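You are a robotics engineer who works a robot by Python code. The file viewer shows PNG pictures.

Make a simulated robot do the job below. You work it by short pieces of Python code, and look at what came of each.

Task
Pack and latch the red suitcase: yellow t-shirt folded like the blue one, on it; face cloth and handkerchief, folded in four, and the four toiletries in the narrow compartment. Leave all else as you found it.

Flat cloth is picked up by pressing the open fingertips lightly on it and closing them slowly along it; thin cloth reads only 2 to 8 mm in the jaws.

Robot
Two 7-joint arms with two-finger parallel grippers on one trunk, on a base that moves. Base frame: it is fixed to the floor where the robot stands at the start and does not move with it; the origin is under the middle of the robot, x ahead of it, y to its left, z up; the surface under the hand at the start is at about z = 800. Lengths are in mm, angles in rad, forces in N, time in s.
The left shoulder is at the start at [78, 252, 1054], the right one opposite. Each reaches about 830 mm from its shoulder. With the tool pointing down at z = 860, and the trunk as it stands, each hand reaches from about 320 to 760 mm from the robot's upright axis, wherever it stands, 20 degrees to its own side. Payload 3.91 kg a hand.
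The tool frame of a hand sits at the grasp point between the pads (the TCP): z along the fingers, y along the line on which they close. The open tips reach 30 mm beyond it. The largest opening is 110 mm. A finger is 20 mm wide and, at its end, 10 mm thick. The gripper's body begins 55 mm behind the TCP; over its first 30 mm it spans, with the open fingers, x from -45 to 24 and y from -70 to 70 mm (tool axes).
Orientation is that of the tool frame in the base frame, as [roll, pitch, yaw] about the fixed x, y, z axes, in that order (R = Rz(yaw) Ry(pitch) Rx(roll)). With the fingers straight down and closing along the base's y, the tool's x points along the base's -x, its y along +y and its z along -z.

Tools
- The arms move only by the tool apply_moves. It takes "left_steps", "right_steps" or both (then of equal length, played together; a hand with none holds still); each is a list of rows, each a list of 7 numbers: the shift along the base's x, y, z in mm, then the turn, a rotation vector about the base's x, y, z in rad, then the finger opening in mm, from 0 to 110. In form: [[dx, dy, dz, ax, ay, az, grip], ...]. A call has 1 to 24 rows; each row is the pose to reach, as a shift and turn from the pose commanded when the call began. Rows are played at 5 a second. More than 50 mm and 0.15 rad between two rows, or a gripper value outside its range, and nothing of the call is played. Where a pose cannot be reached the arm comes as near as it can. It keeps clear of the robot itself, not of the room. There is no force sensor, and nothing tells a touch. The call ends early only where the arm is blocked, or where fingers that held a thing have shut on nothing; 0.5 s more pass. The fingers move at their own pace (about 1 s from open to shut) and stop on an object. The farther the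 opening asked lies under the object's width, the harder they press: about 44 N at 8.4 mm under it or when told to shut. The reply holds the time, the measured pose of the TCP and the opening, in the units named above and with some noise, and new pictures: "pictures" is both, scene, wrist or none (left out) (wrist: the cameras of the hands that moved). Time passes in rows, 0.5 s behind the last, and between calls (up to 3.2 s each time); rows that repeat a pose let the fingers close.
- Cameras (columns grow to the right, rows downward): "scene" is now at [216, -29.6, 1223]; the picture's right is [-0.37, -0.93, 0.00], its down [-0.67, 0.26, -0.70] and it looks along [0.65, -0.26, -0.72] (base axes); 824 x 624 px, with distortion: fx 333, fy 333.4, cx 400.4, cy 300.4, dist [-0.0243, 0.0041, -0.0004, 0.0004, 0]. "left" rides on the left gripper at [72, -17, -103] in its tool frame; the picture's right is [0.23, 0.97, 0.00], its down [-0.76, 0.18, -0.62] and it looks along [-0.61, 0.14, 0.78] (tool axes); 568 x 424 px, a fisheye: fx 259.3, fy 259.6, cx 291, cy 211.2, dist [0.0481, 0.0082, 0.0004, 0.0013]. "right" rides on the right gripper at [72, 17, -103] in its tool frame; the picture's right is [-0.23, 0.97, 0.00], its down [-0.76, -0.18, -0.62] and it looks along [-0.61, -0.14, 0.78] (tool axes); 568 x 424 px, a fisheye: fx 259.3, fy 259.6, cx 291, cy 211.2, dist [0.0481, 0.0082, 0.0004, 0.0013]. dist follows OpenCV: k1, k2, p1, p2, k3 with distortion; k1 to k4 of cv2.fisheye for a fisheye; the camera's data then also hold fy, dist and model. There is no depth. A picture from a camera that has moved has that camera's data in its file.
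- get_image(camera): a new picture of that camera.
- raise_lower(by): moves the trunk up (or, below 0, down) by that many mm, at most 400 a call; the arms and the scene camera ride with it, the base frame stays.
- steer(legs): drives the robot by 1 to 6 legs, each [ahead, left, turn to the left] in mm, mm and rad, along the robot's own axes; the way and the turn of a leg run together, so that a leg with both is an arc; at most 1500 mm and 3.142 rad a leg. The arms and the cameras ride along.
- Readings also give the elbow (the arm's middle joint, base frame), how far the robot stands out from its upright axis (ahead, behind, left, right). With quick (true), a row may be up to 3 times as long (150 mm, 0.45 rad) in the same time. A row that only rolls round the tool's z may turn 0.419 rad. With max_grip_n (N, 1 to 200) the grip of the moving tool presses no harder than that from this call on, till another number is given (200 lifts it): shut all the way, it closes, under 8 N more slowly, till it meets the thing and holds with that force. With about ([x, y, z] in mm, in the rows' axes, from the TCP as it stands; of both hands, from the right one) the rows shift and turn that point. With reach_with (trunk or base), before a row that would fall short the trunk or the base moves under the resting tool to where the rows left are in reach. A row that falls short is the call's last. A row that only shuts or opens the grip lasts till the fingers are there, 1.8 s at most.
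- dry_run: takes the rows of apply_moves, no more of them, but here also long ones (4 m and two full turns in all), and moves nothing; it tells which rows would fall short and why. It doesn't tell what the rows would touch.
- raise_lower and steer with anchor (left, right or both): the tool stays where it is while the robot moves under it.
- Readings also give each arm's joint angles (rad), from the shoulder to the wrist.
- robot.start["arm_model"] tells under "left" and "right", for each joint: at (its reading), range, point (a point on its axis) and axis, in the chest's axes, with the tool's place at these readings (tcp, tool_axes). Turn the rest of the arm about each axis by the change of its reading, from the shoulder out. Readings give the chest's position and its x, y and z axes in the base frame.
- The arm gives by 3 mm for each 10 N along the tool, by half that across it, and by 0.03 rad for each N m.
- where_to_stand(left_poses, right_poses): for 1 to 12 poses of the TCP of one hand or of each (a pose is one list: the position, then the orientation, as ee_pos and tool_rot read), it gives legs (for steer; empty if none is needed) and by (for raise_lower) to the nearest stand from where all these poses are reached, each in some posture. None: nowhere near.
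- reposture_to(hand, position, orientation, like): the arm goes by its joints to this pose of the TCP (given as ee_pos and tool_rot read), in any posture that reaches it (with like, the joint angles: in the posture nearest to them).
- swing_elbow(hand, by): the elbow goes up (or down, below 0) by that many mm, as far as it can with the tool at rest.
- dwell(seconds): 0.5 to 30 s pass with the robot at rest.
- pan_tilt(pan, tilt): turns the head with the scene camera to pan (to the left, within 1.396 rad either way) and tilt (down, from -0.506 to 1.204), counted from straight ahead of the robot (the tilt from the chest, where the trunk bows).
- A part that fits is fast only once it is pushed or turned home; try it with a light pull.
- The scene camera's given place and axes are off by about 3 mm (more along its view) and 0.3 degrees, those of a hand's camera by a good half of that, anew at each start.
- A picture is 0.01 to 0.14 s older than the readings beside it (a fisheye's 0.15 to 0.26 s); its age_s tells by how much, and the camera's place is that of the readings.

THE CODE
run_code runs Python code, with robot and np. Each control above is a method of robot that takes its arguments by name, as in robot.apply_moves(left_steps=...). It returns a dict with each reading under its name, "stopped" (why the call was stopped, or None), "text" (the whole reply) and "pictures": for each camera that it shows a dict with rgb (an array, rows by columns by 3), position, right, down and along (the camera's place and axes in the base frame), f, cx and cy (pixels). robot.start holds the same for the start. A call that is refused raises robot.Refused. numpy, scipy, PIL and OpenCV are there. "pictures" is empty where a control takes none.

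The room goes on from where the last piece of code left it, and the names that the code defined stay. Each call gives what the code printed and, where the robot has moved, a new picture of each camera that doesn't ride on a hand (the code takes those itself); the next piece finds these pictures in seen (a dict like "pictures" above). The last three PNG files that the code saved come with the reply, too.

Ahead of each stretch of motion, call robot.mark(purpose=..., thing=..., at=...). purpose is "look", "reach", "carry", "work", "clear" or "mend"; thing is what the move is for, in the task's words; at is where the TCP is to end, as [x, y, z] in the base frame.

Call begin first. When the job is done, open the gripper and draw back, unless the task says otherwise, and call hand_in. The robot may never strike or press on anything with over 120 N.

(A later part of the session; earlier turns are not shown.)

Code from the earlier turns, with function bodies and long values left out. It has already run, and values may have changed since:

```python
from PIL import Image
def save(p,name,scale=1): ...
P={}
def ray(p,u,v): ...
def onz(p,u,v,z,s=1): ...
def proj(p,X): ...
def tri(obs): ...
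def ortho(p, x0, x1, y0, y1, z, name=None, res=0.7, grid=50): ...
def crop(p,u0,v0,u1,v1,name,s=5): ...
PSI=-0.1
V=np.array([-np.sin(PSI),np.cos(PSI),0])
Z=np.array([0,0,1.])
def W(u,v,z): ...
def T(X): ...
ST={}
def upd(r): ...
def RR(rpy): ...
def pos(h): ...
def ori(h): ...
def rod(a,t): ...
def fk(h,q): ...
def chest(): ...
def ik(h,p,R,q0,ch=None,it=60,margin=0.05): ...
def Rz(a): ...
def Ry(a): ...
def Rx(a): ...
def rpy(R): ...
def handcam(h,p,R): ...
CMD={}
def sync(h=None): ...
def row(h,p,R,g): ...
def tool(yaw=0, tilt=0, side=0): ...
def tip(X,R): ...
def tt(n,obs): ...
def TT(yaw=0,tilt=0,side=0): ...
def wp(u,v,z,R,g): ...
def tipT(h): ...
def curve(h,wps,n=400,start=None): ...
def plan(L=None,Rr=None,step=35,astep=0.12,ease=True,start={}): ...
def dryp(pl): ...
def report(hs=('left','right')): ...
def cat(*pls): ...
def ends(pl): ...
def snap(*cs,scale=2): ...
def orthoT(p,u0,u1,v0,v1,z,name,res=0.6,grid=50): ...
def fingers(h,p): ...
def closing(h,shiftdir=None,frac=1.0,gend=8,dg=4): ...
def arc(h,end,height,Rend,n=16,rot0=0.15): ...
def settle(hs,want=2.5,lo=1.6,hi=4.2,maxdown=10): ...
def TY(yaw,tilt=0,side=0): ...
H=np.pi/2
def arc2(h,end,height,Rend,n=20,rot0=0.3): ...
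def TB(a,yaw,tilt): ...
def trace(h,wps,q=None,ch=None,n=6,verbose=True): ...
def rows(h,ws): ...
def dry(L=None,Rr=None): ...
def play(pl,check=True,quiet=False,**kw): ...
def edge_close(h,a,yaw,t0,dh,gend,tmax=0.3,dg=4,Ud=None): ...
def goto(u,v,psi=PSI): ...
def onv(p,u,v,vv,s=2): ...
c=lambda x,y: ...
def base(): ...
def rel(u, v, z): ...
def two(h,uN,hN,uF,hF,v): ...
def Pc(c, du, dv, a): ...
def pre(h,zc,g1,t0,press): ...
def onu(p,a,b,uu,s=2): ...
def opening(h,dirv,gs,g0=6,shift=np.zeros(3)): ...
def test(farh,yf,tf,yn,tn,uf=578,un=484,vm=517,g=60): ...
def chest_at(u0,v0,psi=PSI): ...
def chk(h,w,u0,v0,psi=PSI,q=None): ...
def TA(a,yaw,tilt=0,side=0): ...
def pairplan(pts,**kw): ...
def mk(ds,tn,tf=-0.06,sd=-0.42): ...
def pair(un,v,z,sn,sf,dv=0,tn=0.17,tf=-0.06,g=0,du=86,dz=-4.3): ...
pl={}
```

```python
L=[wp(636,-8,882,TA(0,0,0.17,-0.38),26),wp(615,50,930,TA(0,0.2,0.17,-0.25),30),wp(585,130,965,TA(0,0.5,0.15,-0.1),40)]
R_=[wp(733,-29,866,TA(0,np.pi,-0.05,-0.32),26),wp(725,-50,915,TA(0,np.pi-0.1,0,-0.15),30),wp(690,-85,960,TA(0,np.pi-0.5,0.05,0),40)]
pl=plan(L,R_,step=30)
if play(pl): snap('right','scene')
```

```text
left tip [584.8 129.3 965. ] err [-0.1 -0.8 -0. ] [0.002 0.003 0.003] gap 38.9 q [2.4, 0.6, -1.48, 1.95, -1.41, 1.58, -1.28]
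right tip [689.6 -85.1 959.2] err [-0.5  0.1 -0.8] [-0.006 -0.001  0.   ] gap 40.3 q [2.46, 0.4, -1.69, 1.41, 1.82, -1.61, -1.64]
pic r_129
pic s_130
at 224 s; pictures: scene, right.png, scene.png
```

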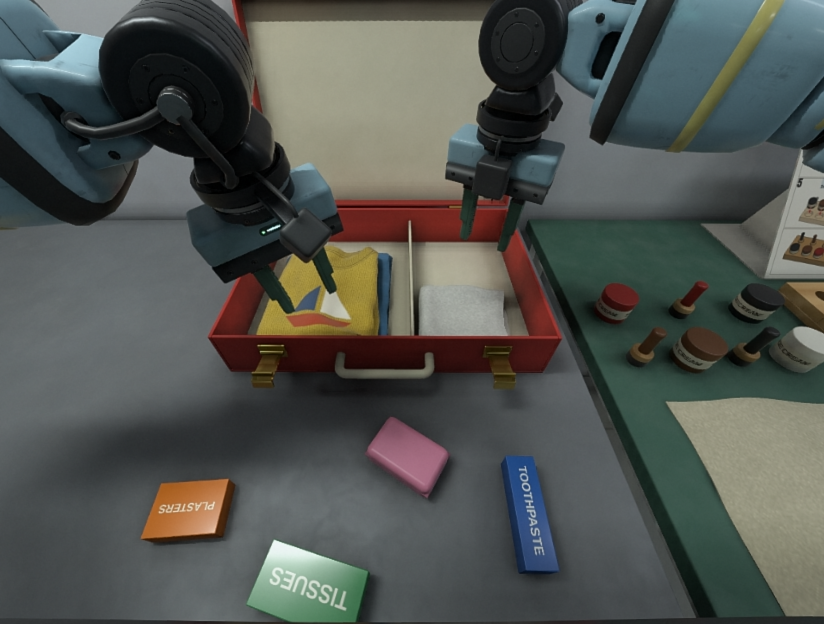

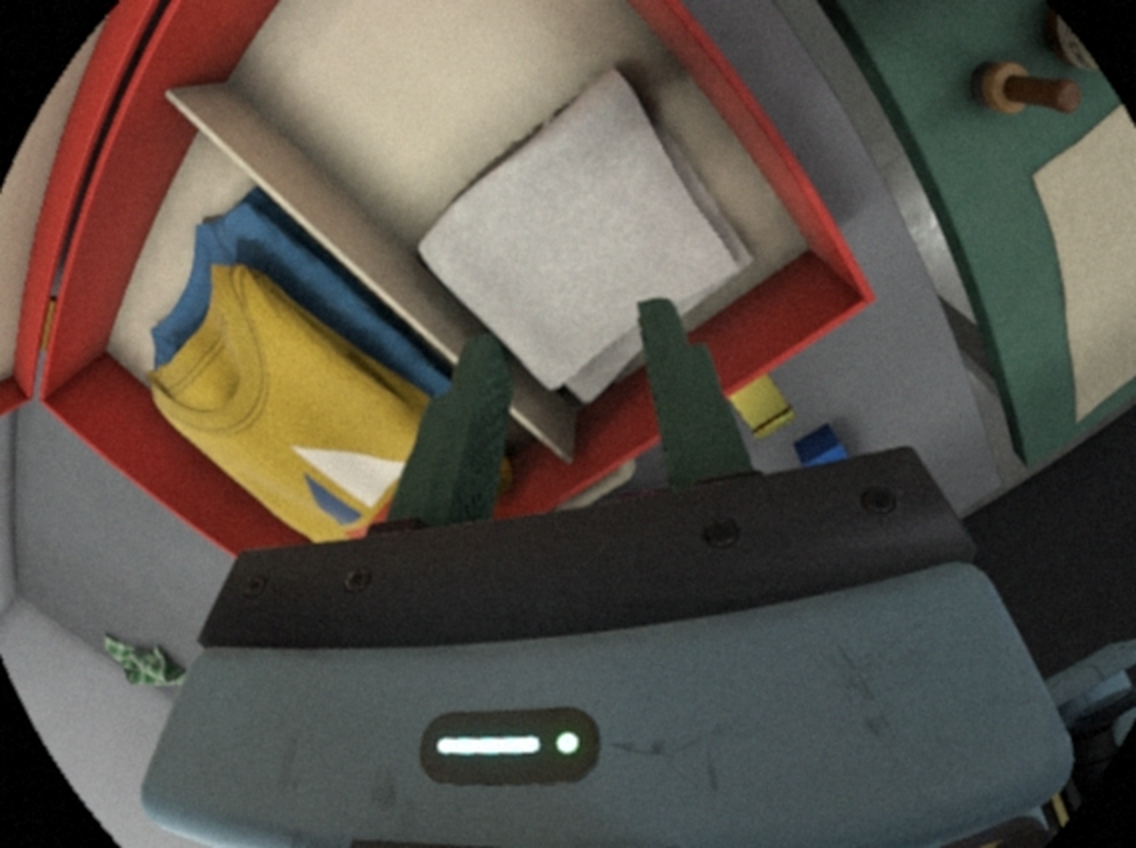

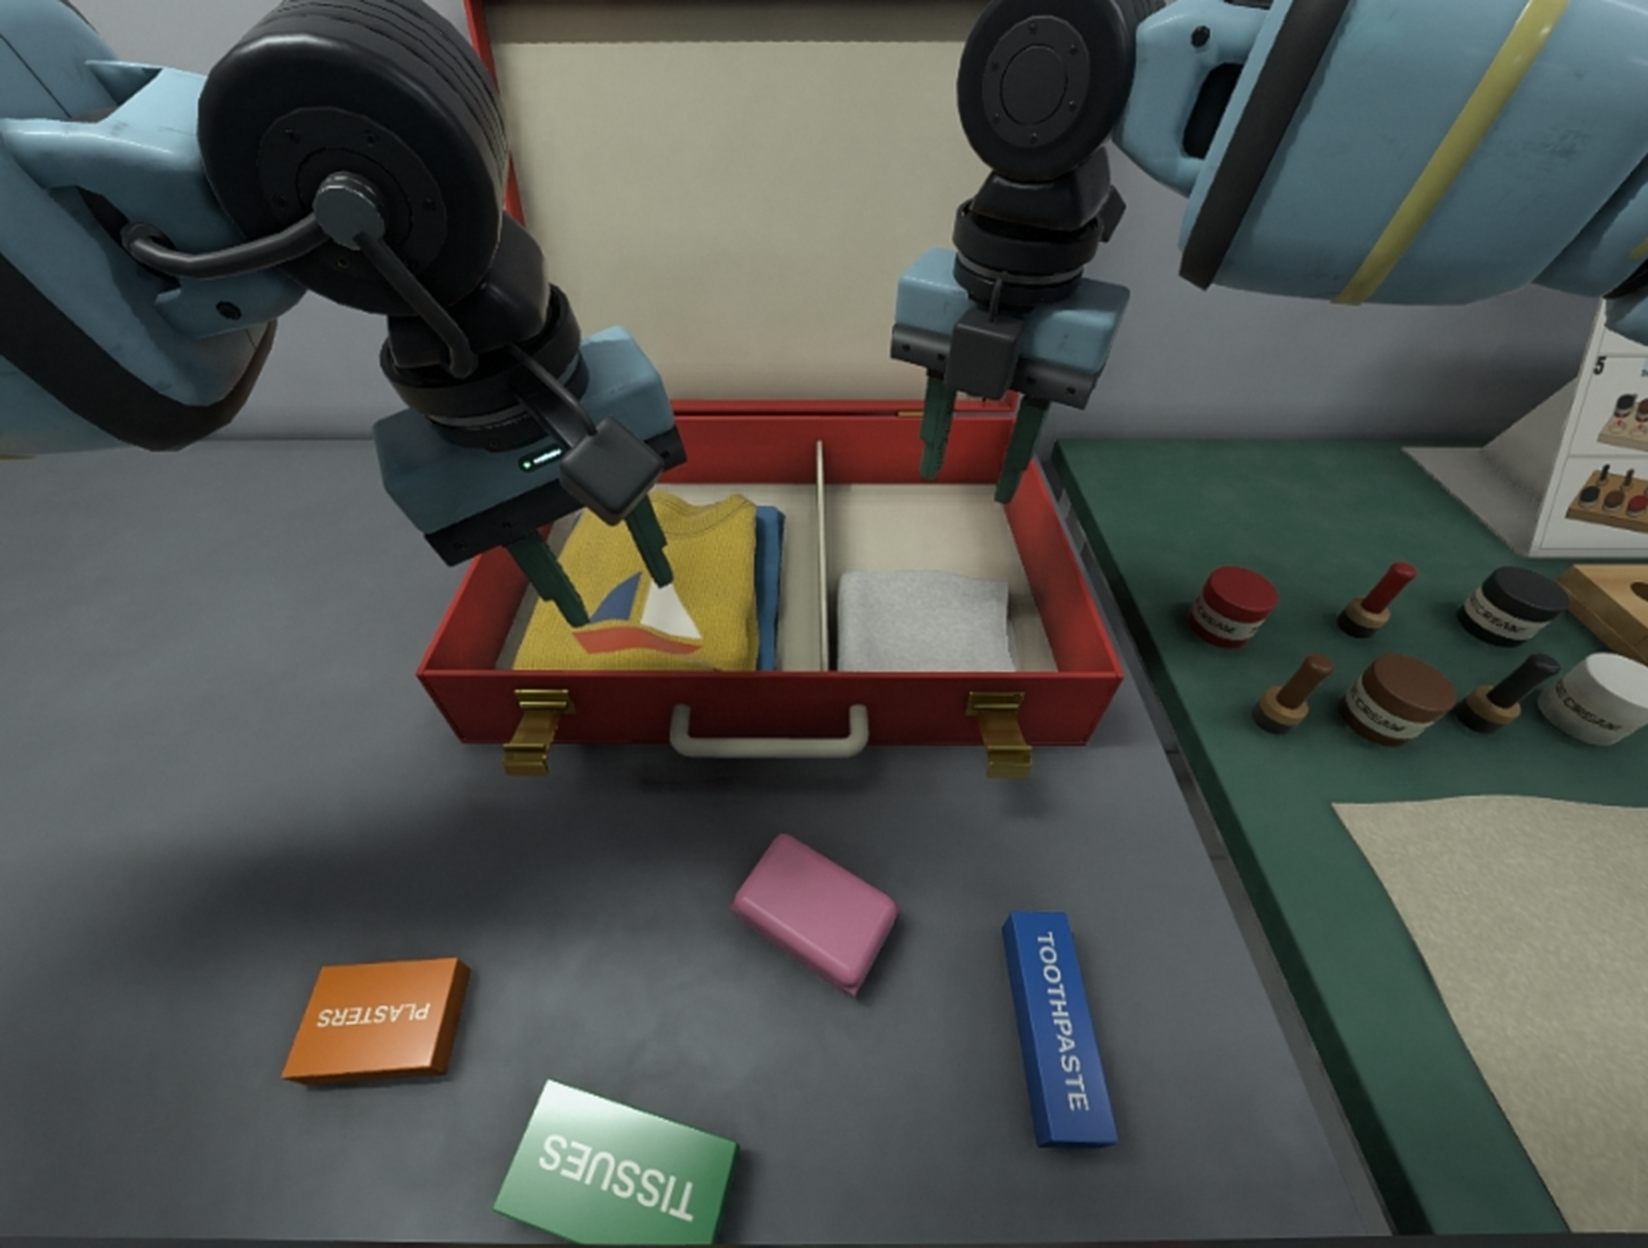

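```python
orthoT(P['r'],580,920,-200,280,828,'a.png',res=0.45,grid=20)
crop(P['s_96'],50,245,200,345,'b.png',9)
orthoT(P['s_96'],570,850,860,1170,812,'c.png',res=0.3,grid=20)
print([(k,T(P[k]['position']).round().tolist()) for k in P if k.startswith('s')])
```

```text
[('scene0', [218.0, -8.0, 1223.0]), ('s1', [182.0, 86.0, 1227.0]), ('s2', [269.0, 584.0, 1224.0]), ('s', [329.0, 27.0, 1224.0]), ('s_1', [270.0, 585.0, 1224.0]), ('s_8', [269.0, 584.0, 1225.0]), ('s_11', [270.0, 585.0, 1223.0]), ('s_14', [270.0, 584.0, 1223.0]), ('s_21', [269.0, 585.0, 1224.0]), ('s_22', [269.0, 585.0, 1224.0]), ('s_25', [269.0, 584.0, 1224.0]), ('s_28', [269.0, 584.0, 1224.0]), ('s_30', [269.0, 584.0, 1224.0]), ('s_35', [269.0, 584.0, 1223.0]), ('s_38', [269.0, 584.0, 1224.0]), ('s_41', [270.0, 584.0, 1224.0]), ('s_45', [269.0, 584.0, 1224.0]), ('s_46', [270.0, 584.0, 1223.0]), ('s_49', [270.0, 584.0, 1224.0]), ('s_51', [294.0, 377.0, 1224.0]), ('s3', [294.0, 377.0, 1224.0]), ('s_53', [294.0, 377.0, 1224.0]), ('s_55', [294.0, 377.0, 1223.0]), ('s_57', [294.0, 377.0, 1223.0]), ('s_59', [273.0, 506.0, 1223.0]), ('s_61', [272.0, 506.0, 1223.0]), ('s_63', [273.0, 506.0, 1223.0]), ('s_70', [273.0, 506.0, 1224.0]), ('s_72', [272.0, 506.0, 1226.0]), ('s_75', [273.0, 506.0, 1224.0]), ('s_82', [272.0, 506.0, 1226.0]), ('s_83', [274.0, 506.0, 1221.0]), ('s_88', [274.0, 506.0, 1221.0]), ('s_95', [273.0, 506.0, 1223.0]), ('s_96', [273.0, 506.0, 1223.0]), ('s_100', [273.0, 506.0, 1224.0]), ('s_103', [273.0, 506.0, 1224.0]), ('s_106', [273.0, 506.0, 1223.0]), ('s_115', [273.0, 506.0, 1224.0]), ('sc1', [329.0, 26.0, 1224.0]), ('s_130', [329.0, 27.0, 1224.0])]
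at 224 s; pictures: a.png, b.png, c.png
```

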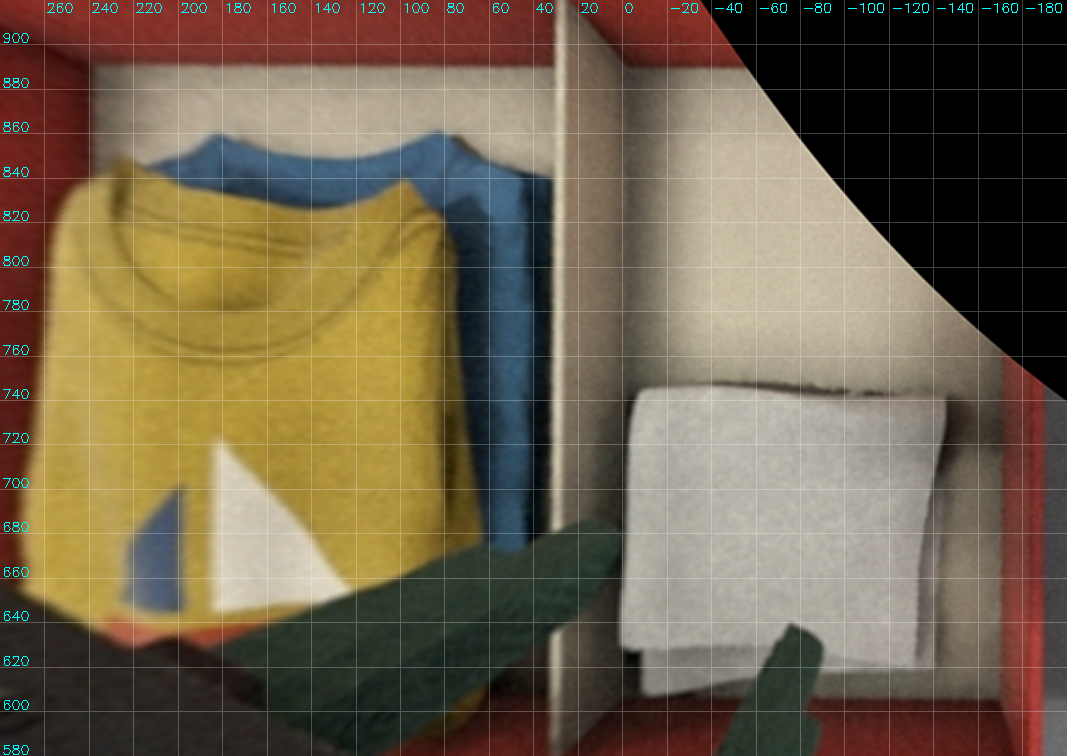

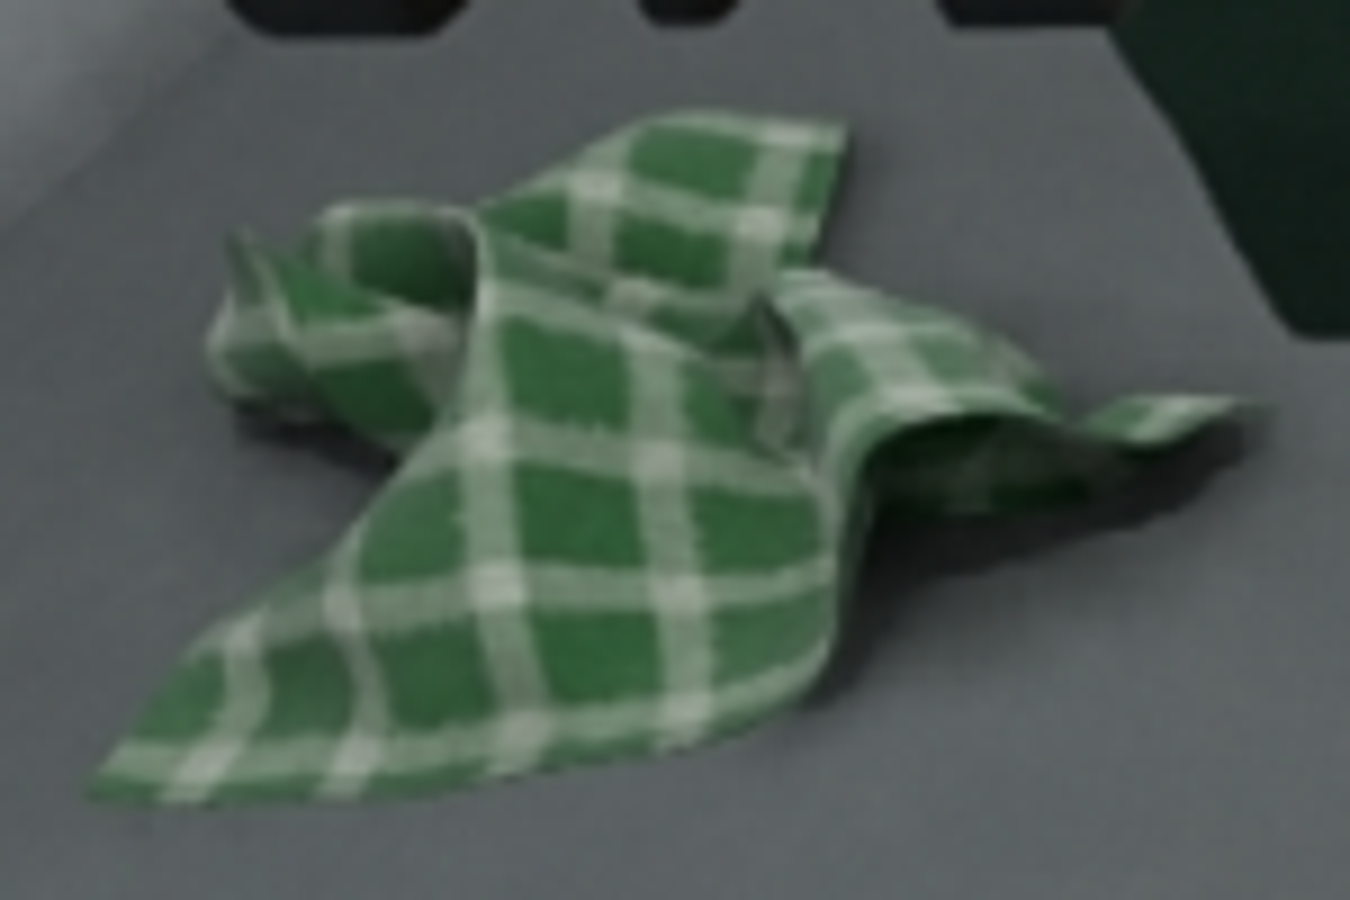

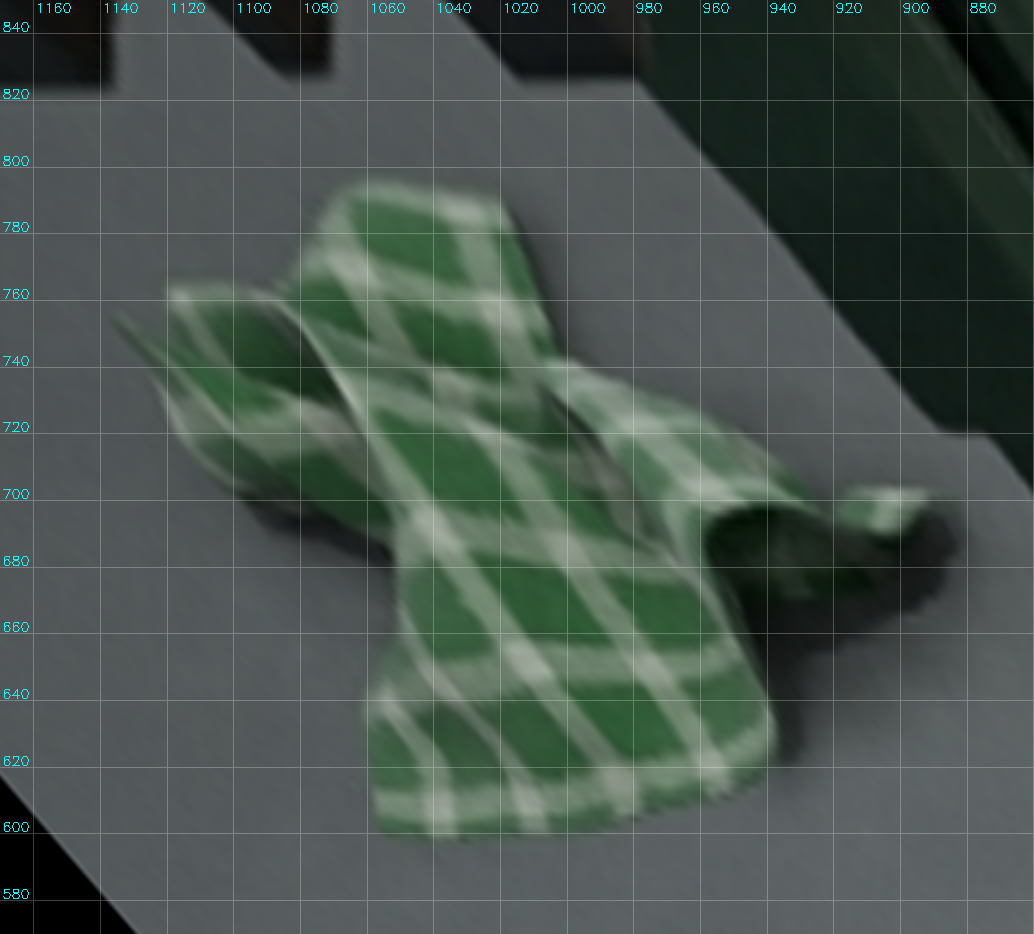

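```python
def bright(p,u0,v0,u1,v1,name,s=5,gam=0.6):
    a=(255*(p['rgb'][v0:v1,u0:u1]/255.)**gam).astype(np.uint8)
    Image.fromarray(a).resize(((u1-u0)*s,(v1-v0)*s),Image.BICUBIC).save(name)
bright(P['r_94'],368,0,568,424,'a.png',3)
bright(P['l_93'],368,0,568,424,'b.png',3)
bright(P['l_86'],368,0,568,424,'c.png',3)
```

```text
at 224 s; pictures: a.png, b.png, c.png
```

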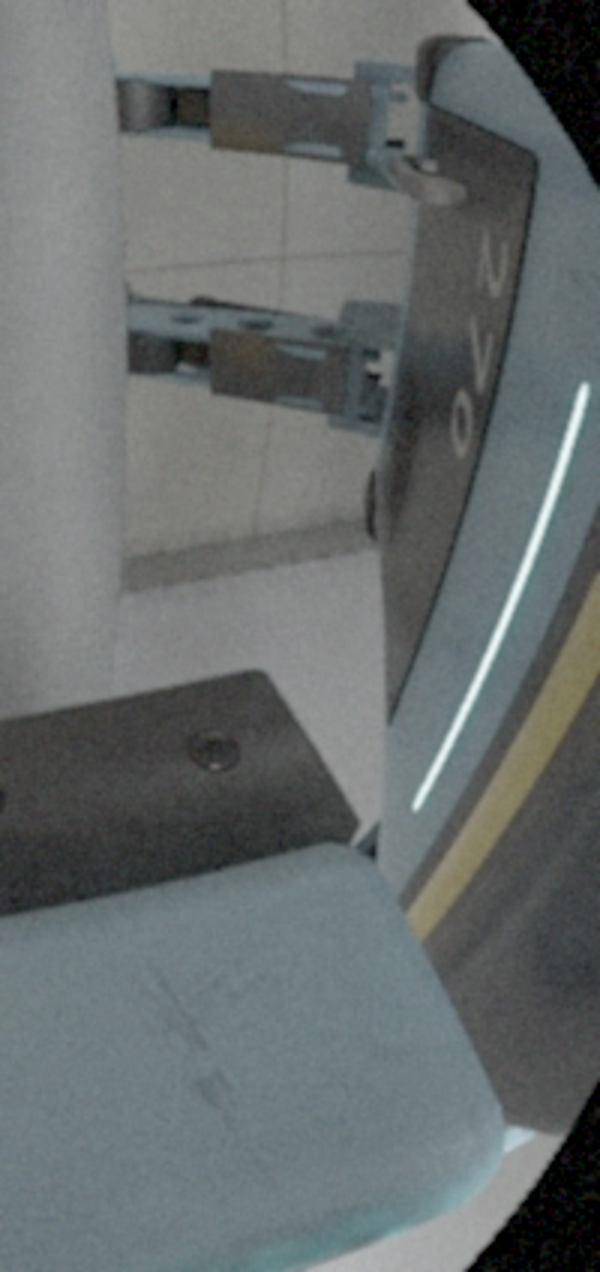

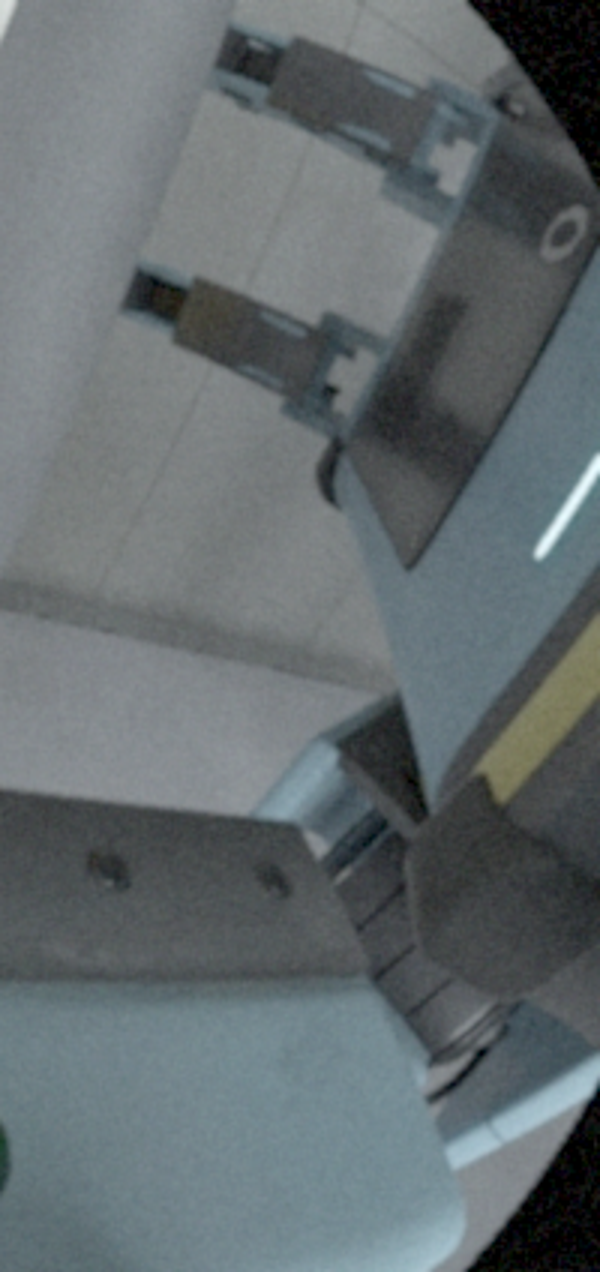

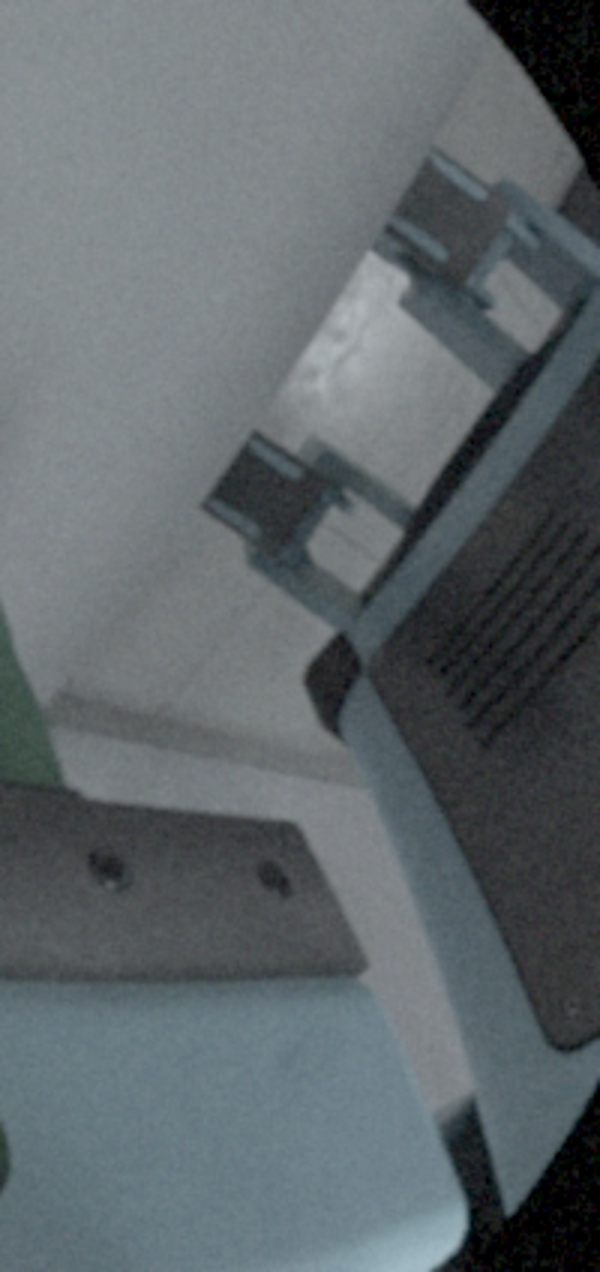

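```python
def c3(p,a,b,s=3,u0=368,v0=0): return (p,u0+(a+.5)/s-.5,v0+(b+.5)/s-.5,1)
b0=np.array([52.5,507.5,0])
for n,obs in [('plate low L',[c3(P['l_93'],345,447),c3(P['l_86'],370,665)]),('plate top L',[c3(P['l_93'],410,570),c3(P['l_86'],560,1048),c3(P['r_94'],390,722)]),('bumper L',[c3(P['l_93'],318,480),c3(P['l_86'],306,680),c3(P['r_94'],366,505)])]:
    X,e=tri(obs);print(n,(T(X)-b0).round(),e)
def clearance(h,w,u0,v0,th):
    q,e,a,pts=ik(h,w[0],w[1],[2.2,0.3,-1.6,1.2,-1.6,1.5,-0.4] if h=='left' else [2.2,0.2,-1.6,1.2,1.6,-1.5,-0.4],chest_at(u0,v0,PSI+th))
    return q.round(2).tolist(),round(e,1),'elbow',T(pts[3]).round().tolist()
for u0,v0,th in((80,660,0.45),(90,680,0.4),(100,660,0.45),(100,700,0.35)):
    print(u0,v0,th)
    print(' L',clearance('left',wp(625,1048,803,TY(H,0.04),0),u0,v0,th))
    print(' R',clearance('right',wp(695,915,803,TY(H,0.04,0.25),0),u0,v0,th))
```

```text
plate low L [  1. 128. 773.] [2.3, 2.3]
plate top L [131. 126. 966.] [5.3, 1.1, 5.8]
bumper L [-19. 163. 738.] [7.1, 2.6, 9.3]
80 660 0.45
 L ([2.11, 0.25, -1.62, 1.01, -1.58, 1.47, -1.26], np.float64(0.0), 'elbow', [315.0, 1114.0, 1043.0])
 R ([2.07, 0.23, -1.58, 1.09, 1.55, -1.27, -0.27], np.float64(0.1), 'elbow', [580.0, 571.0, 1032.0])
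90 680 0.4
 L ([2.11, 0.36, -1.63, 1.2, -1.59, 1.46, -1.13], np.float64(0.0), 'elbow', [326.0, 1152.0, 1044.0])
 R ([2.08, 0.22, -1.58, 1.14, 1.55, -1.27, -0.25], np.float64(0.0), 'elbow', [584.0, 570.0, 1032.0])
100 660 0.45
 L ([2.11, 0.32, -1.63, 1.15, -1.58, 1.46, -1.19], np.float64(0.0), 'elbow', [320.0, 1133.0, 1044.0])
 R ([2.08, 0.25, -1.59, 1.19, 1.53, -1.26, -0.19], np.float64(0.0), 'elbow', [602.0, 564.0, 1034.0])
100 700 0.35
 L ([2.12, 0.45, -1.63, 1.36, -1.6, 1.46, -1.01], np.float64(0.0), 'elbow', [340.0, 1184.0, 1046.0])
 R ([2.08, 0.21, -1.58, 1.19, 1.54, -1.27, -0.24], np.float64(0.0), 'elbow', [587.0, 569.0, 1032.0])
at 224 s; pictures: none, as the robot has not moved
```

```python
def asif(w,u0,v0,th):   # pose that the hand must have now so that it is w once the base stands at u0,v0,th
    x,y,t=ST['robot x, y, heading'];M=Rz(t-(PSI+th))
    return (np.array([x,y,0])+M@(w[0]-W(u0,v0,0)),M@w[1],w[2])
st=(78,648,0.47)
wl=wp(612,1015,985,TY(H,0.1,0.05),44);wr=wp(655,850,985,TY(H,0.1,0.2),44)
print(clearance('left',wl,*st),clearance('right',wr,*st))
L=[asif(wl,*st)];R_=[asif(wr,*st)]
print(T(L[0][0]),T(R_[0][0]))
pl=plan(L,R_,step=40,astep=0.14);print(len(pl['left']),dryp(pl))
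print(ST['left_elbow'],ST['stands out'])
```

```text
([2.39, 0.21, -1.52, 1.06, -1.49, 1.7, -1.19], np.float64(0.0), 'elbow', [302.0, 1092.0, 1137.0]) ([2.38, 0.41, -1.49, 1.41, 1.67, -1.57, -0.08], np.float64(0.0), 'elbow', [586.0, 509.0, 1131.0])
[ 744.5  110.5 1014.8] [ 706.   -60.  1014.3]
13 every row is in reach
[507.1, 394.0, 1130.9] [660.0, 310.0, 480.0, 420.0]
at 224 s; pictures: scene
```

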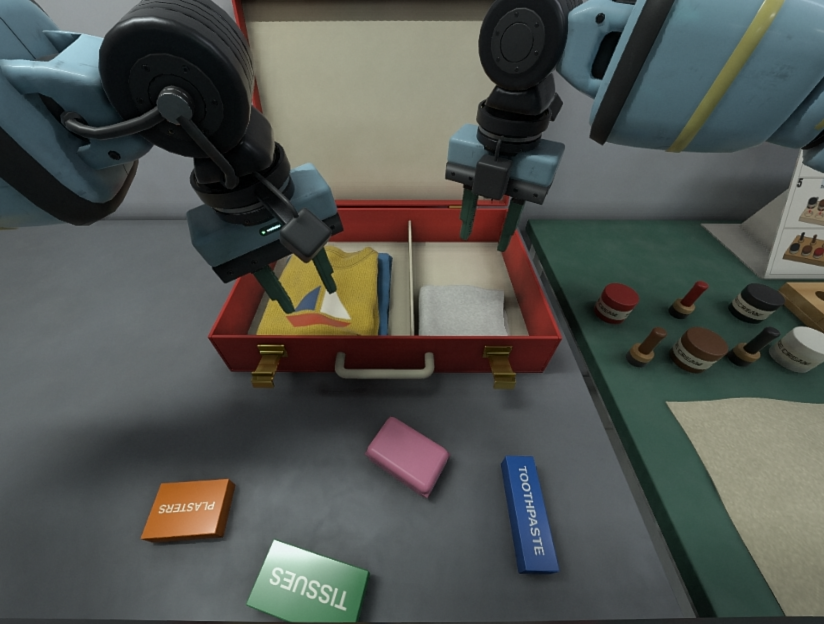

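```python
robot.mark(purpose='reach',thing='handkerchief',at=wl[0].tolist())
if play(pl):
    r=goto(st[0],st[1],PSI+st[2]);print(T(ST['left_elbow']))
    snap('left','right','scene')
```

```text
left tip [747.5 109.4 985.3] err [-0.2 -1.   0.3] [ 0.001  0.006 -0.003] gap 44.9 q [2.41, 0.21, -1.57, 1.05, -1.44, 1.68, -1.2]
right tip [710.9 -56.3 984.4] err [-0.3 -0.3 -0.6] [ 0.001  0.002 -0.001] gap 43.5 q [2.56, 0.4, -1.77, 1.42, 1.88, -1.39, -0.12]
stopped None base [ 76.2 647.9   0. ] 0.378 out [690.0, 310.0, 360.0, 430.0] t 233.3
left tip [ 607.1 1015.1  985.6] err [0. 0. 0.] [0. 0. 0.] gap 44.9 q [2.41, 0.21, -1.57, 1.05, -1.45, 1.68, -1.2]
right tip [650.6 850.7 984.2] err [0. 0. 0.] [0. 0. 0.] gap 43.5 q [2.56, 0.4, -1.77, 1.41, 1.88, -1.39, -0.12]
[ 295.8 1089.7 1142.9]
pic l_131
pic r_132
pic s_133
at 233 s; pictures: scene, left.png, right.png, scene.png
```

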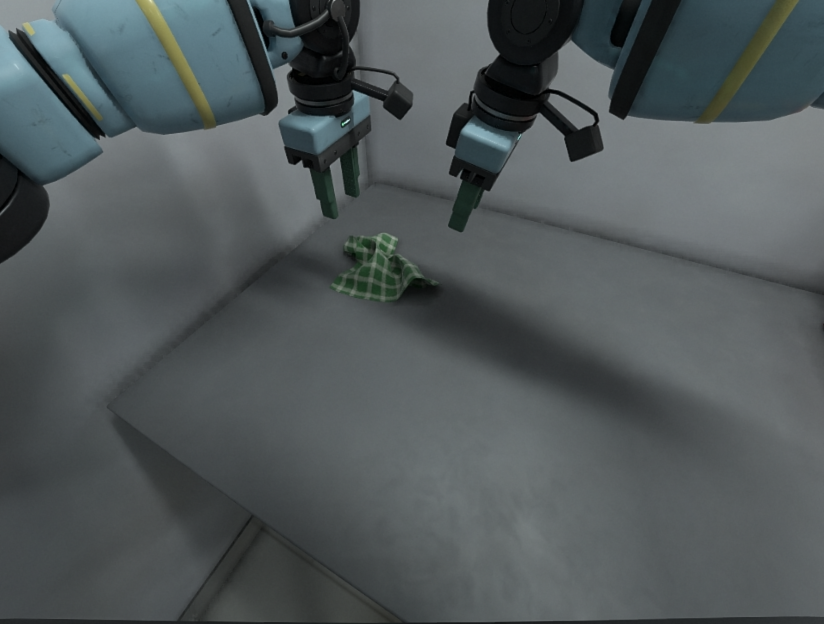

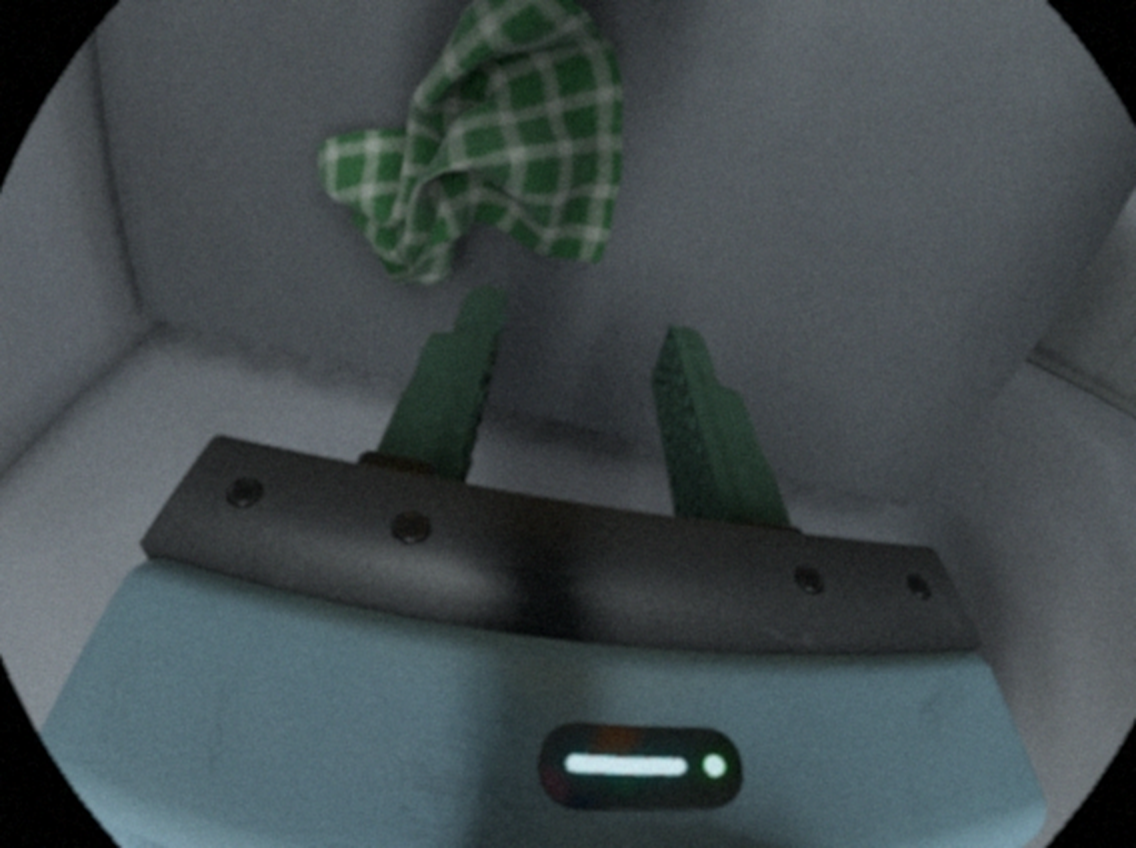

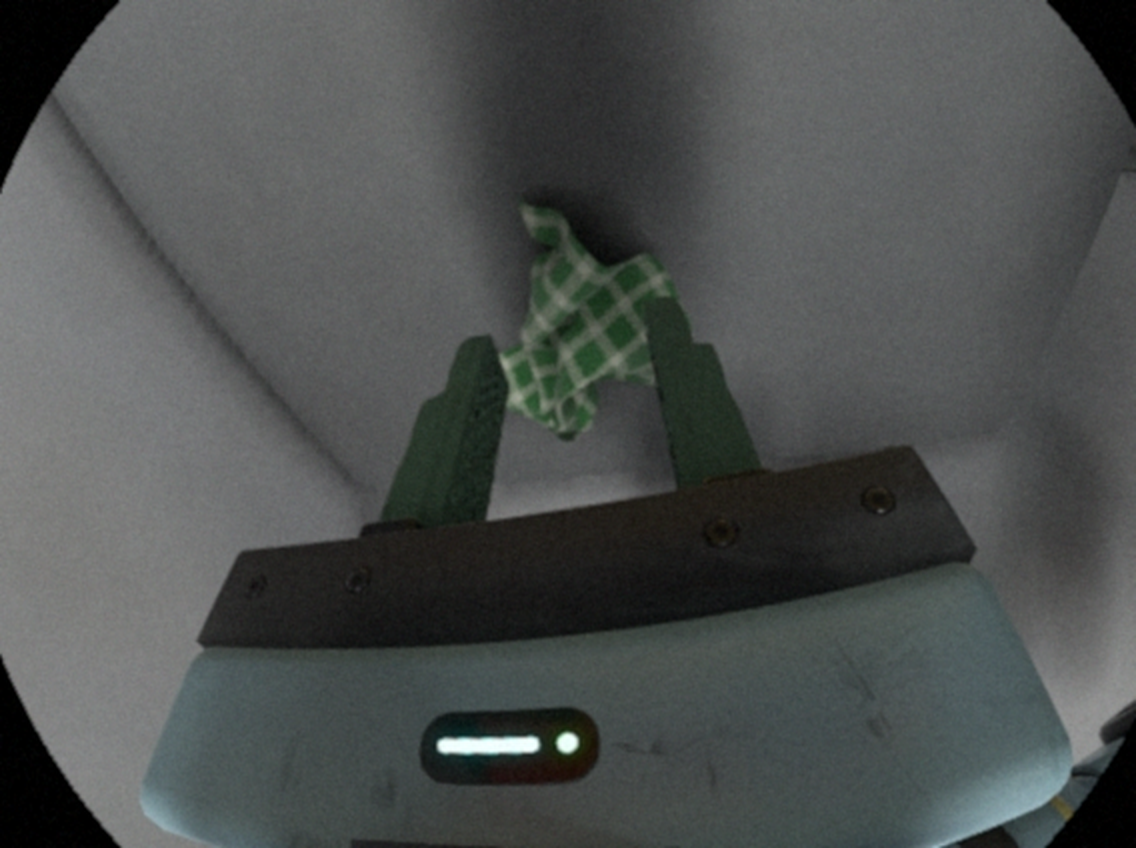

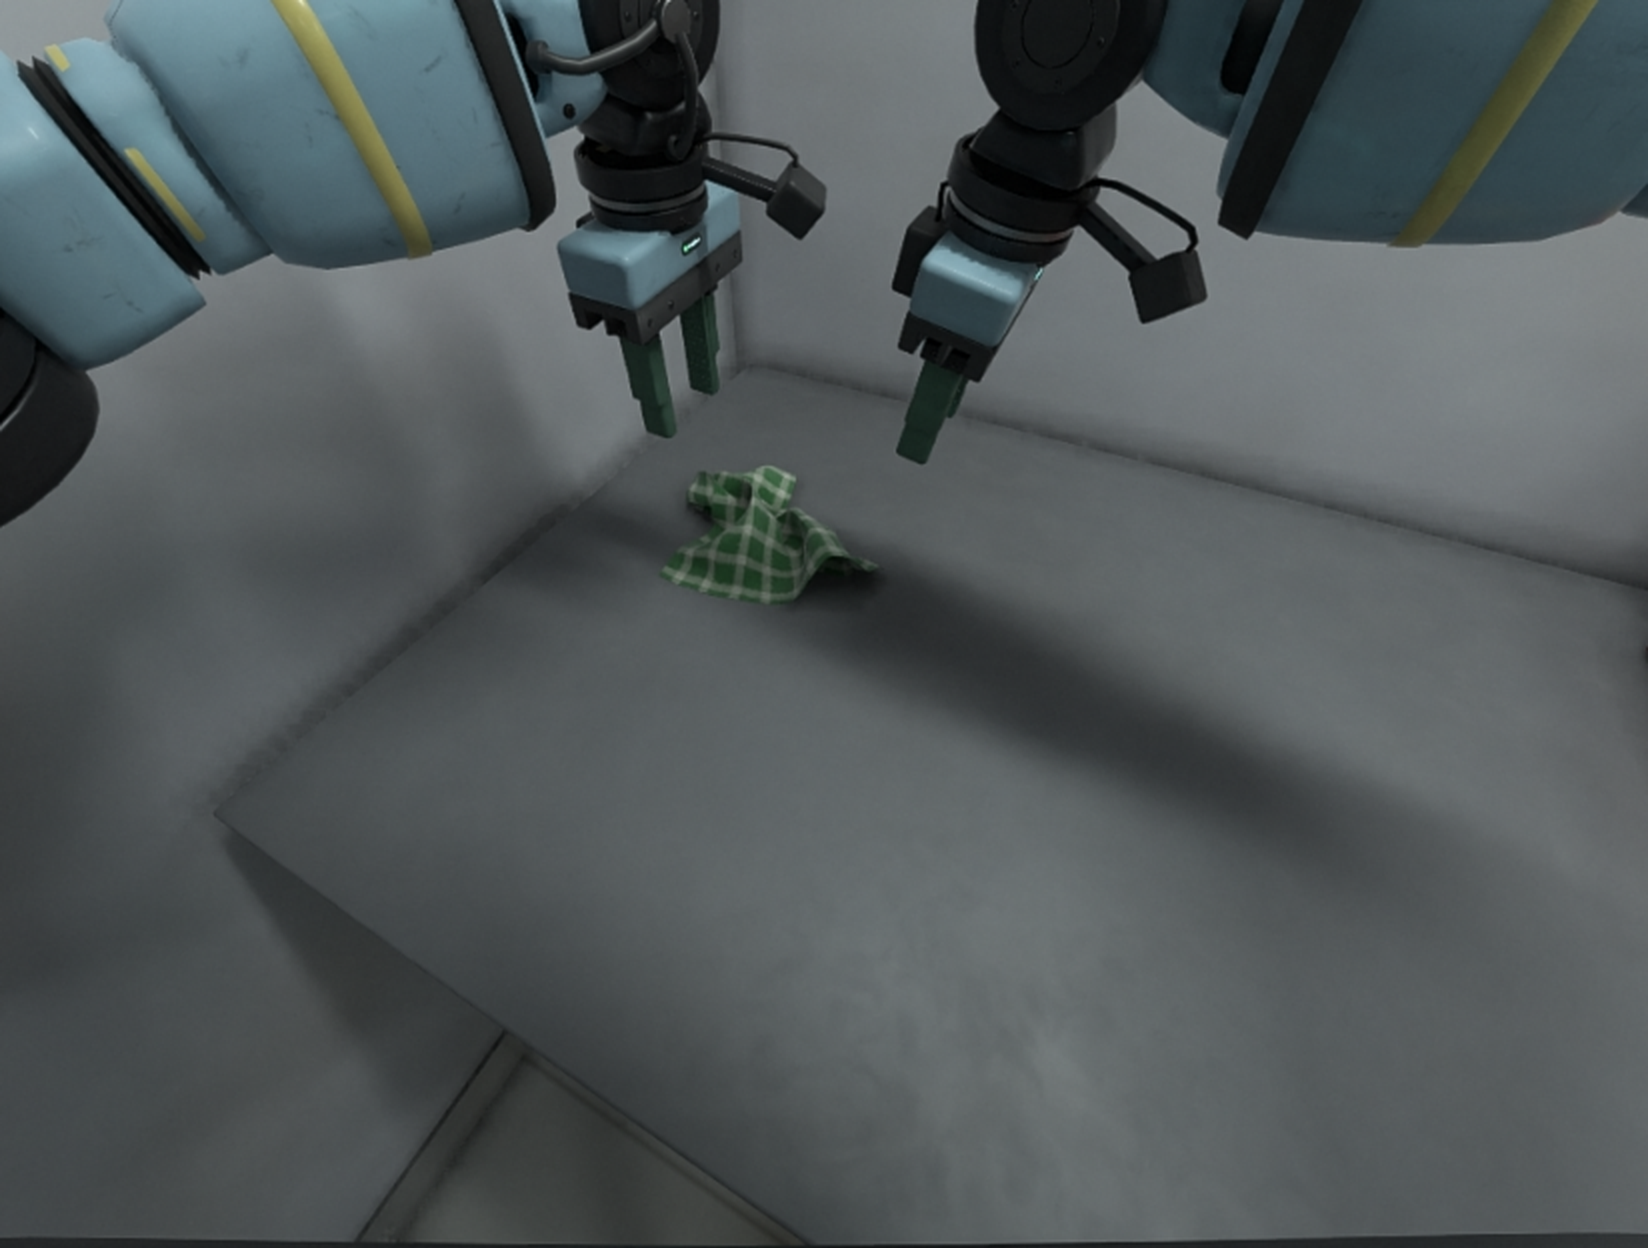

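```python
orthoT(P['l'],570,850,860,1170,808,'a.png',res=0.3,grid=20)
orthoT(P['r'],570,850,860,1170,805,'b.png',res=0.3,grid=20)
bright(P['s'],320,220,450,315,'c.png',10,0.8)
tt('A',[(P['l'],600,262,2),(P['s'],661,574,2)])
tt('B',[(P['r'],521,206,2),(P['s'],879,567,2)])
print(T(onz(P['l'],600,262,805,2)),T(onz(P['s'],661,574,802,2)))
```

```text
A [ 602.6 1062.7  811.6] [0.1, 0.1]
B [708.4 892.4 803.6] [1.7, 1.7]
[ 602.4 1065.6  805. ] [ 610.4 1069.8  802. ]
at 233 s; pictures: a.png, b.png, c.png
```

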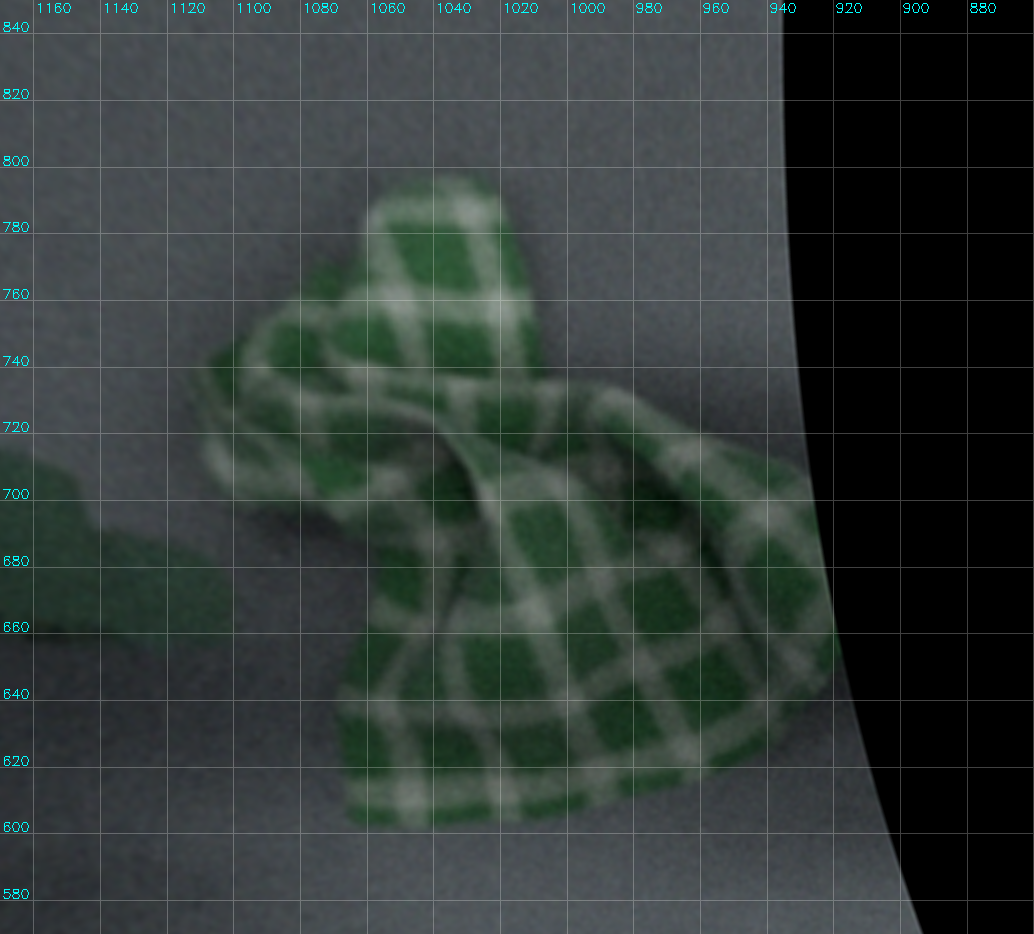

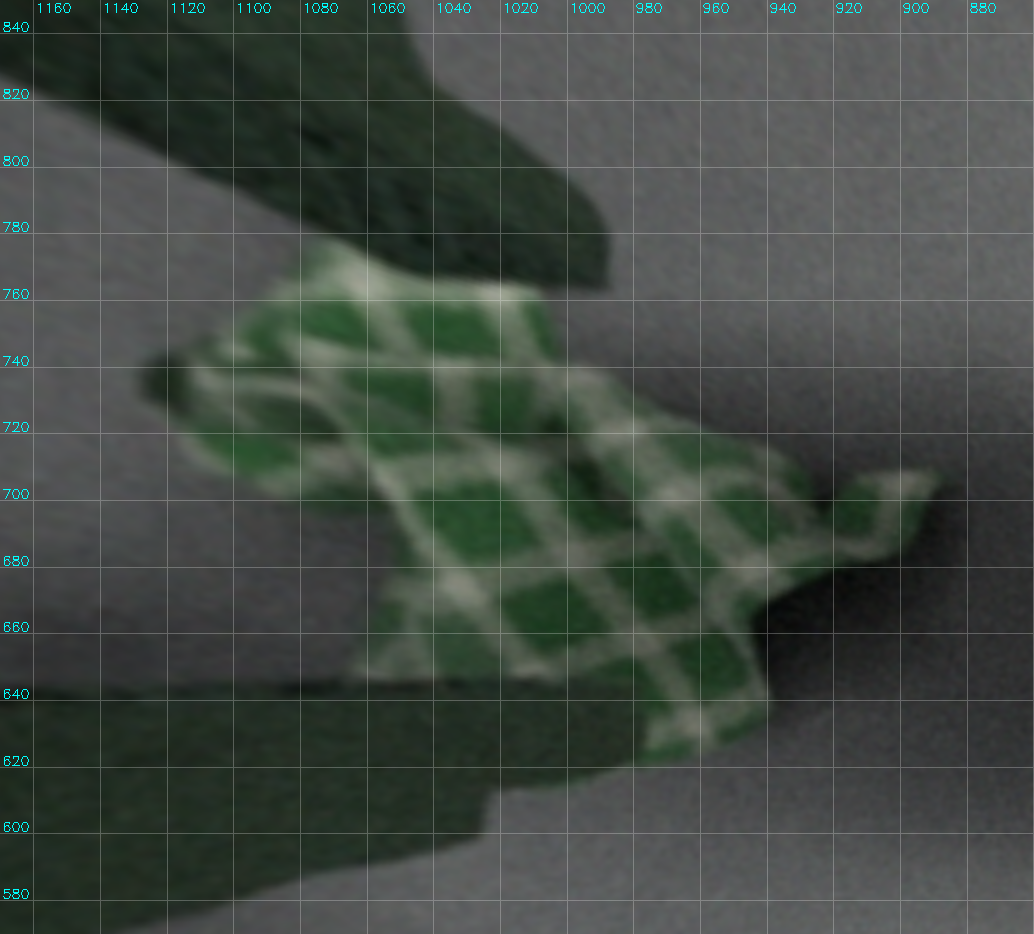

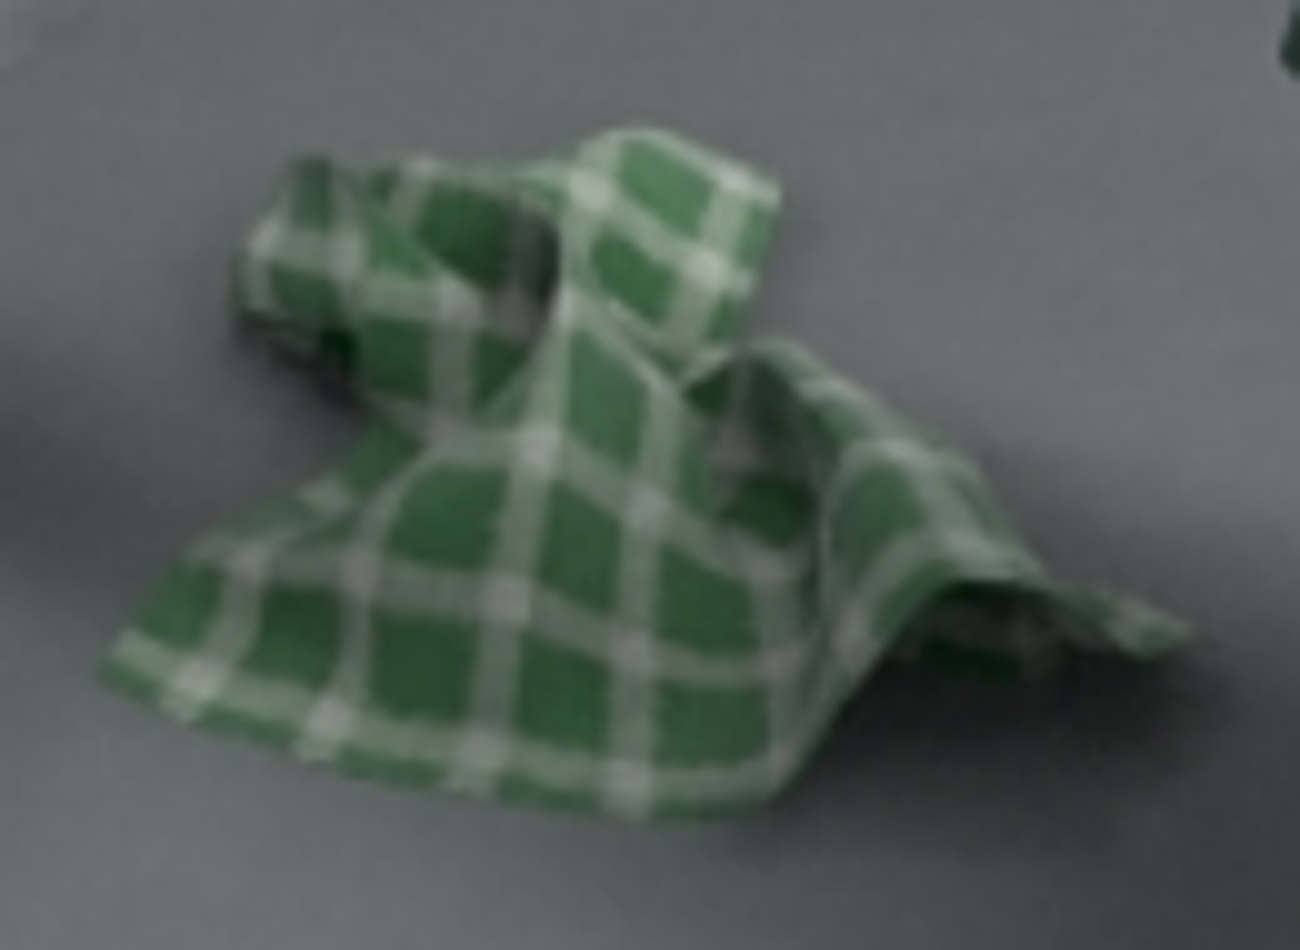

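```python
RA=TY(H,0.03);RB=TY(H,0.0,0.28)
robot.mark(purpose='reach',thing='handkerchief',at=W(622,1046,868).tolist())
L=[wp(618,1040,900,TY(H,0.06,0.02),44),wp(621,1046,845,RA,44)]
R_=[wp(685,880,905,TY(H,0.05,0.25),44),wp(696,892,845,RB,44)]
if play(plan(L,R_,step=28)):
    print(T(ST['left_elbow']));snap('left','right')
```

```text
left tip [ 621.1 1046.4  844.8] err [ 0.1  0.3 -0.2] [ 0.002  0.    -0.001] gap 44.9 q [2.18, 0.19, -1.63, 0.92, -1.51, 1.53, -1.33]
right tip [696.1 892.9 845.1] err [-0.   0.9  0.1] [-0.001 -0.004  0.002] gap 43.5 q [2.27, 0.3, -1.8, 1.14, 1.84, -1.18, -0.3]
[ 309.6 1091.6 1068.1]
pic l_134
pic r_135
at 235 s; pictures: scene, left.png, right.png
```

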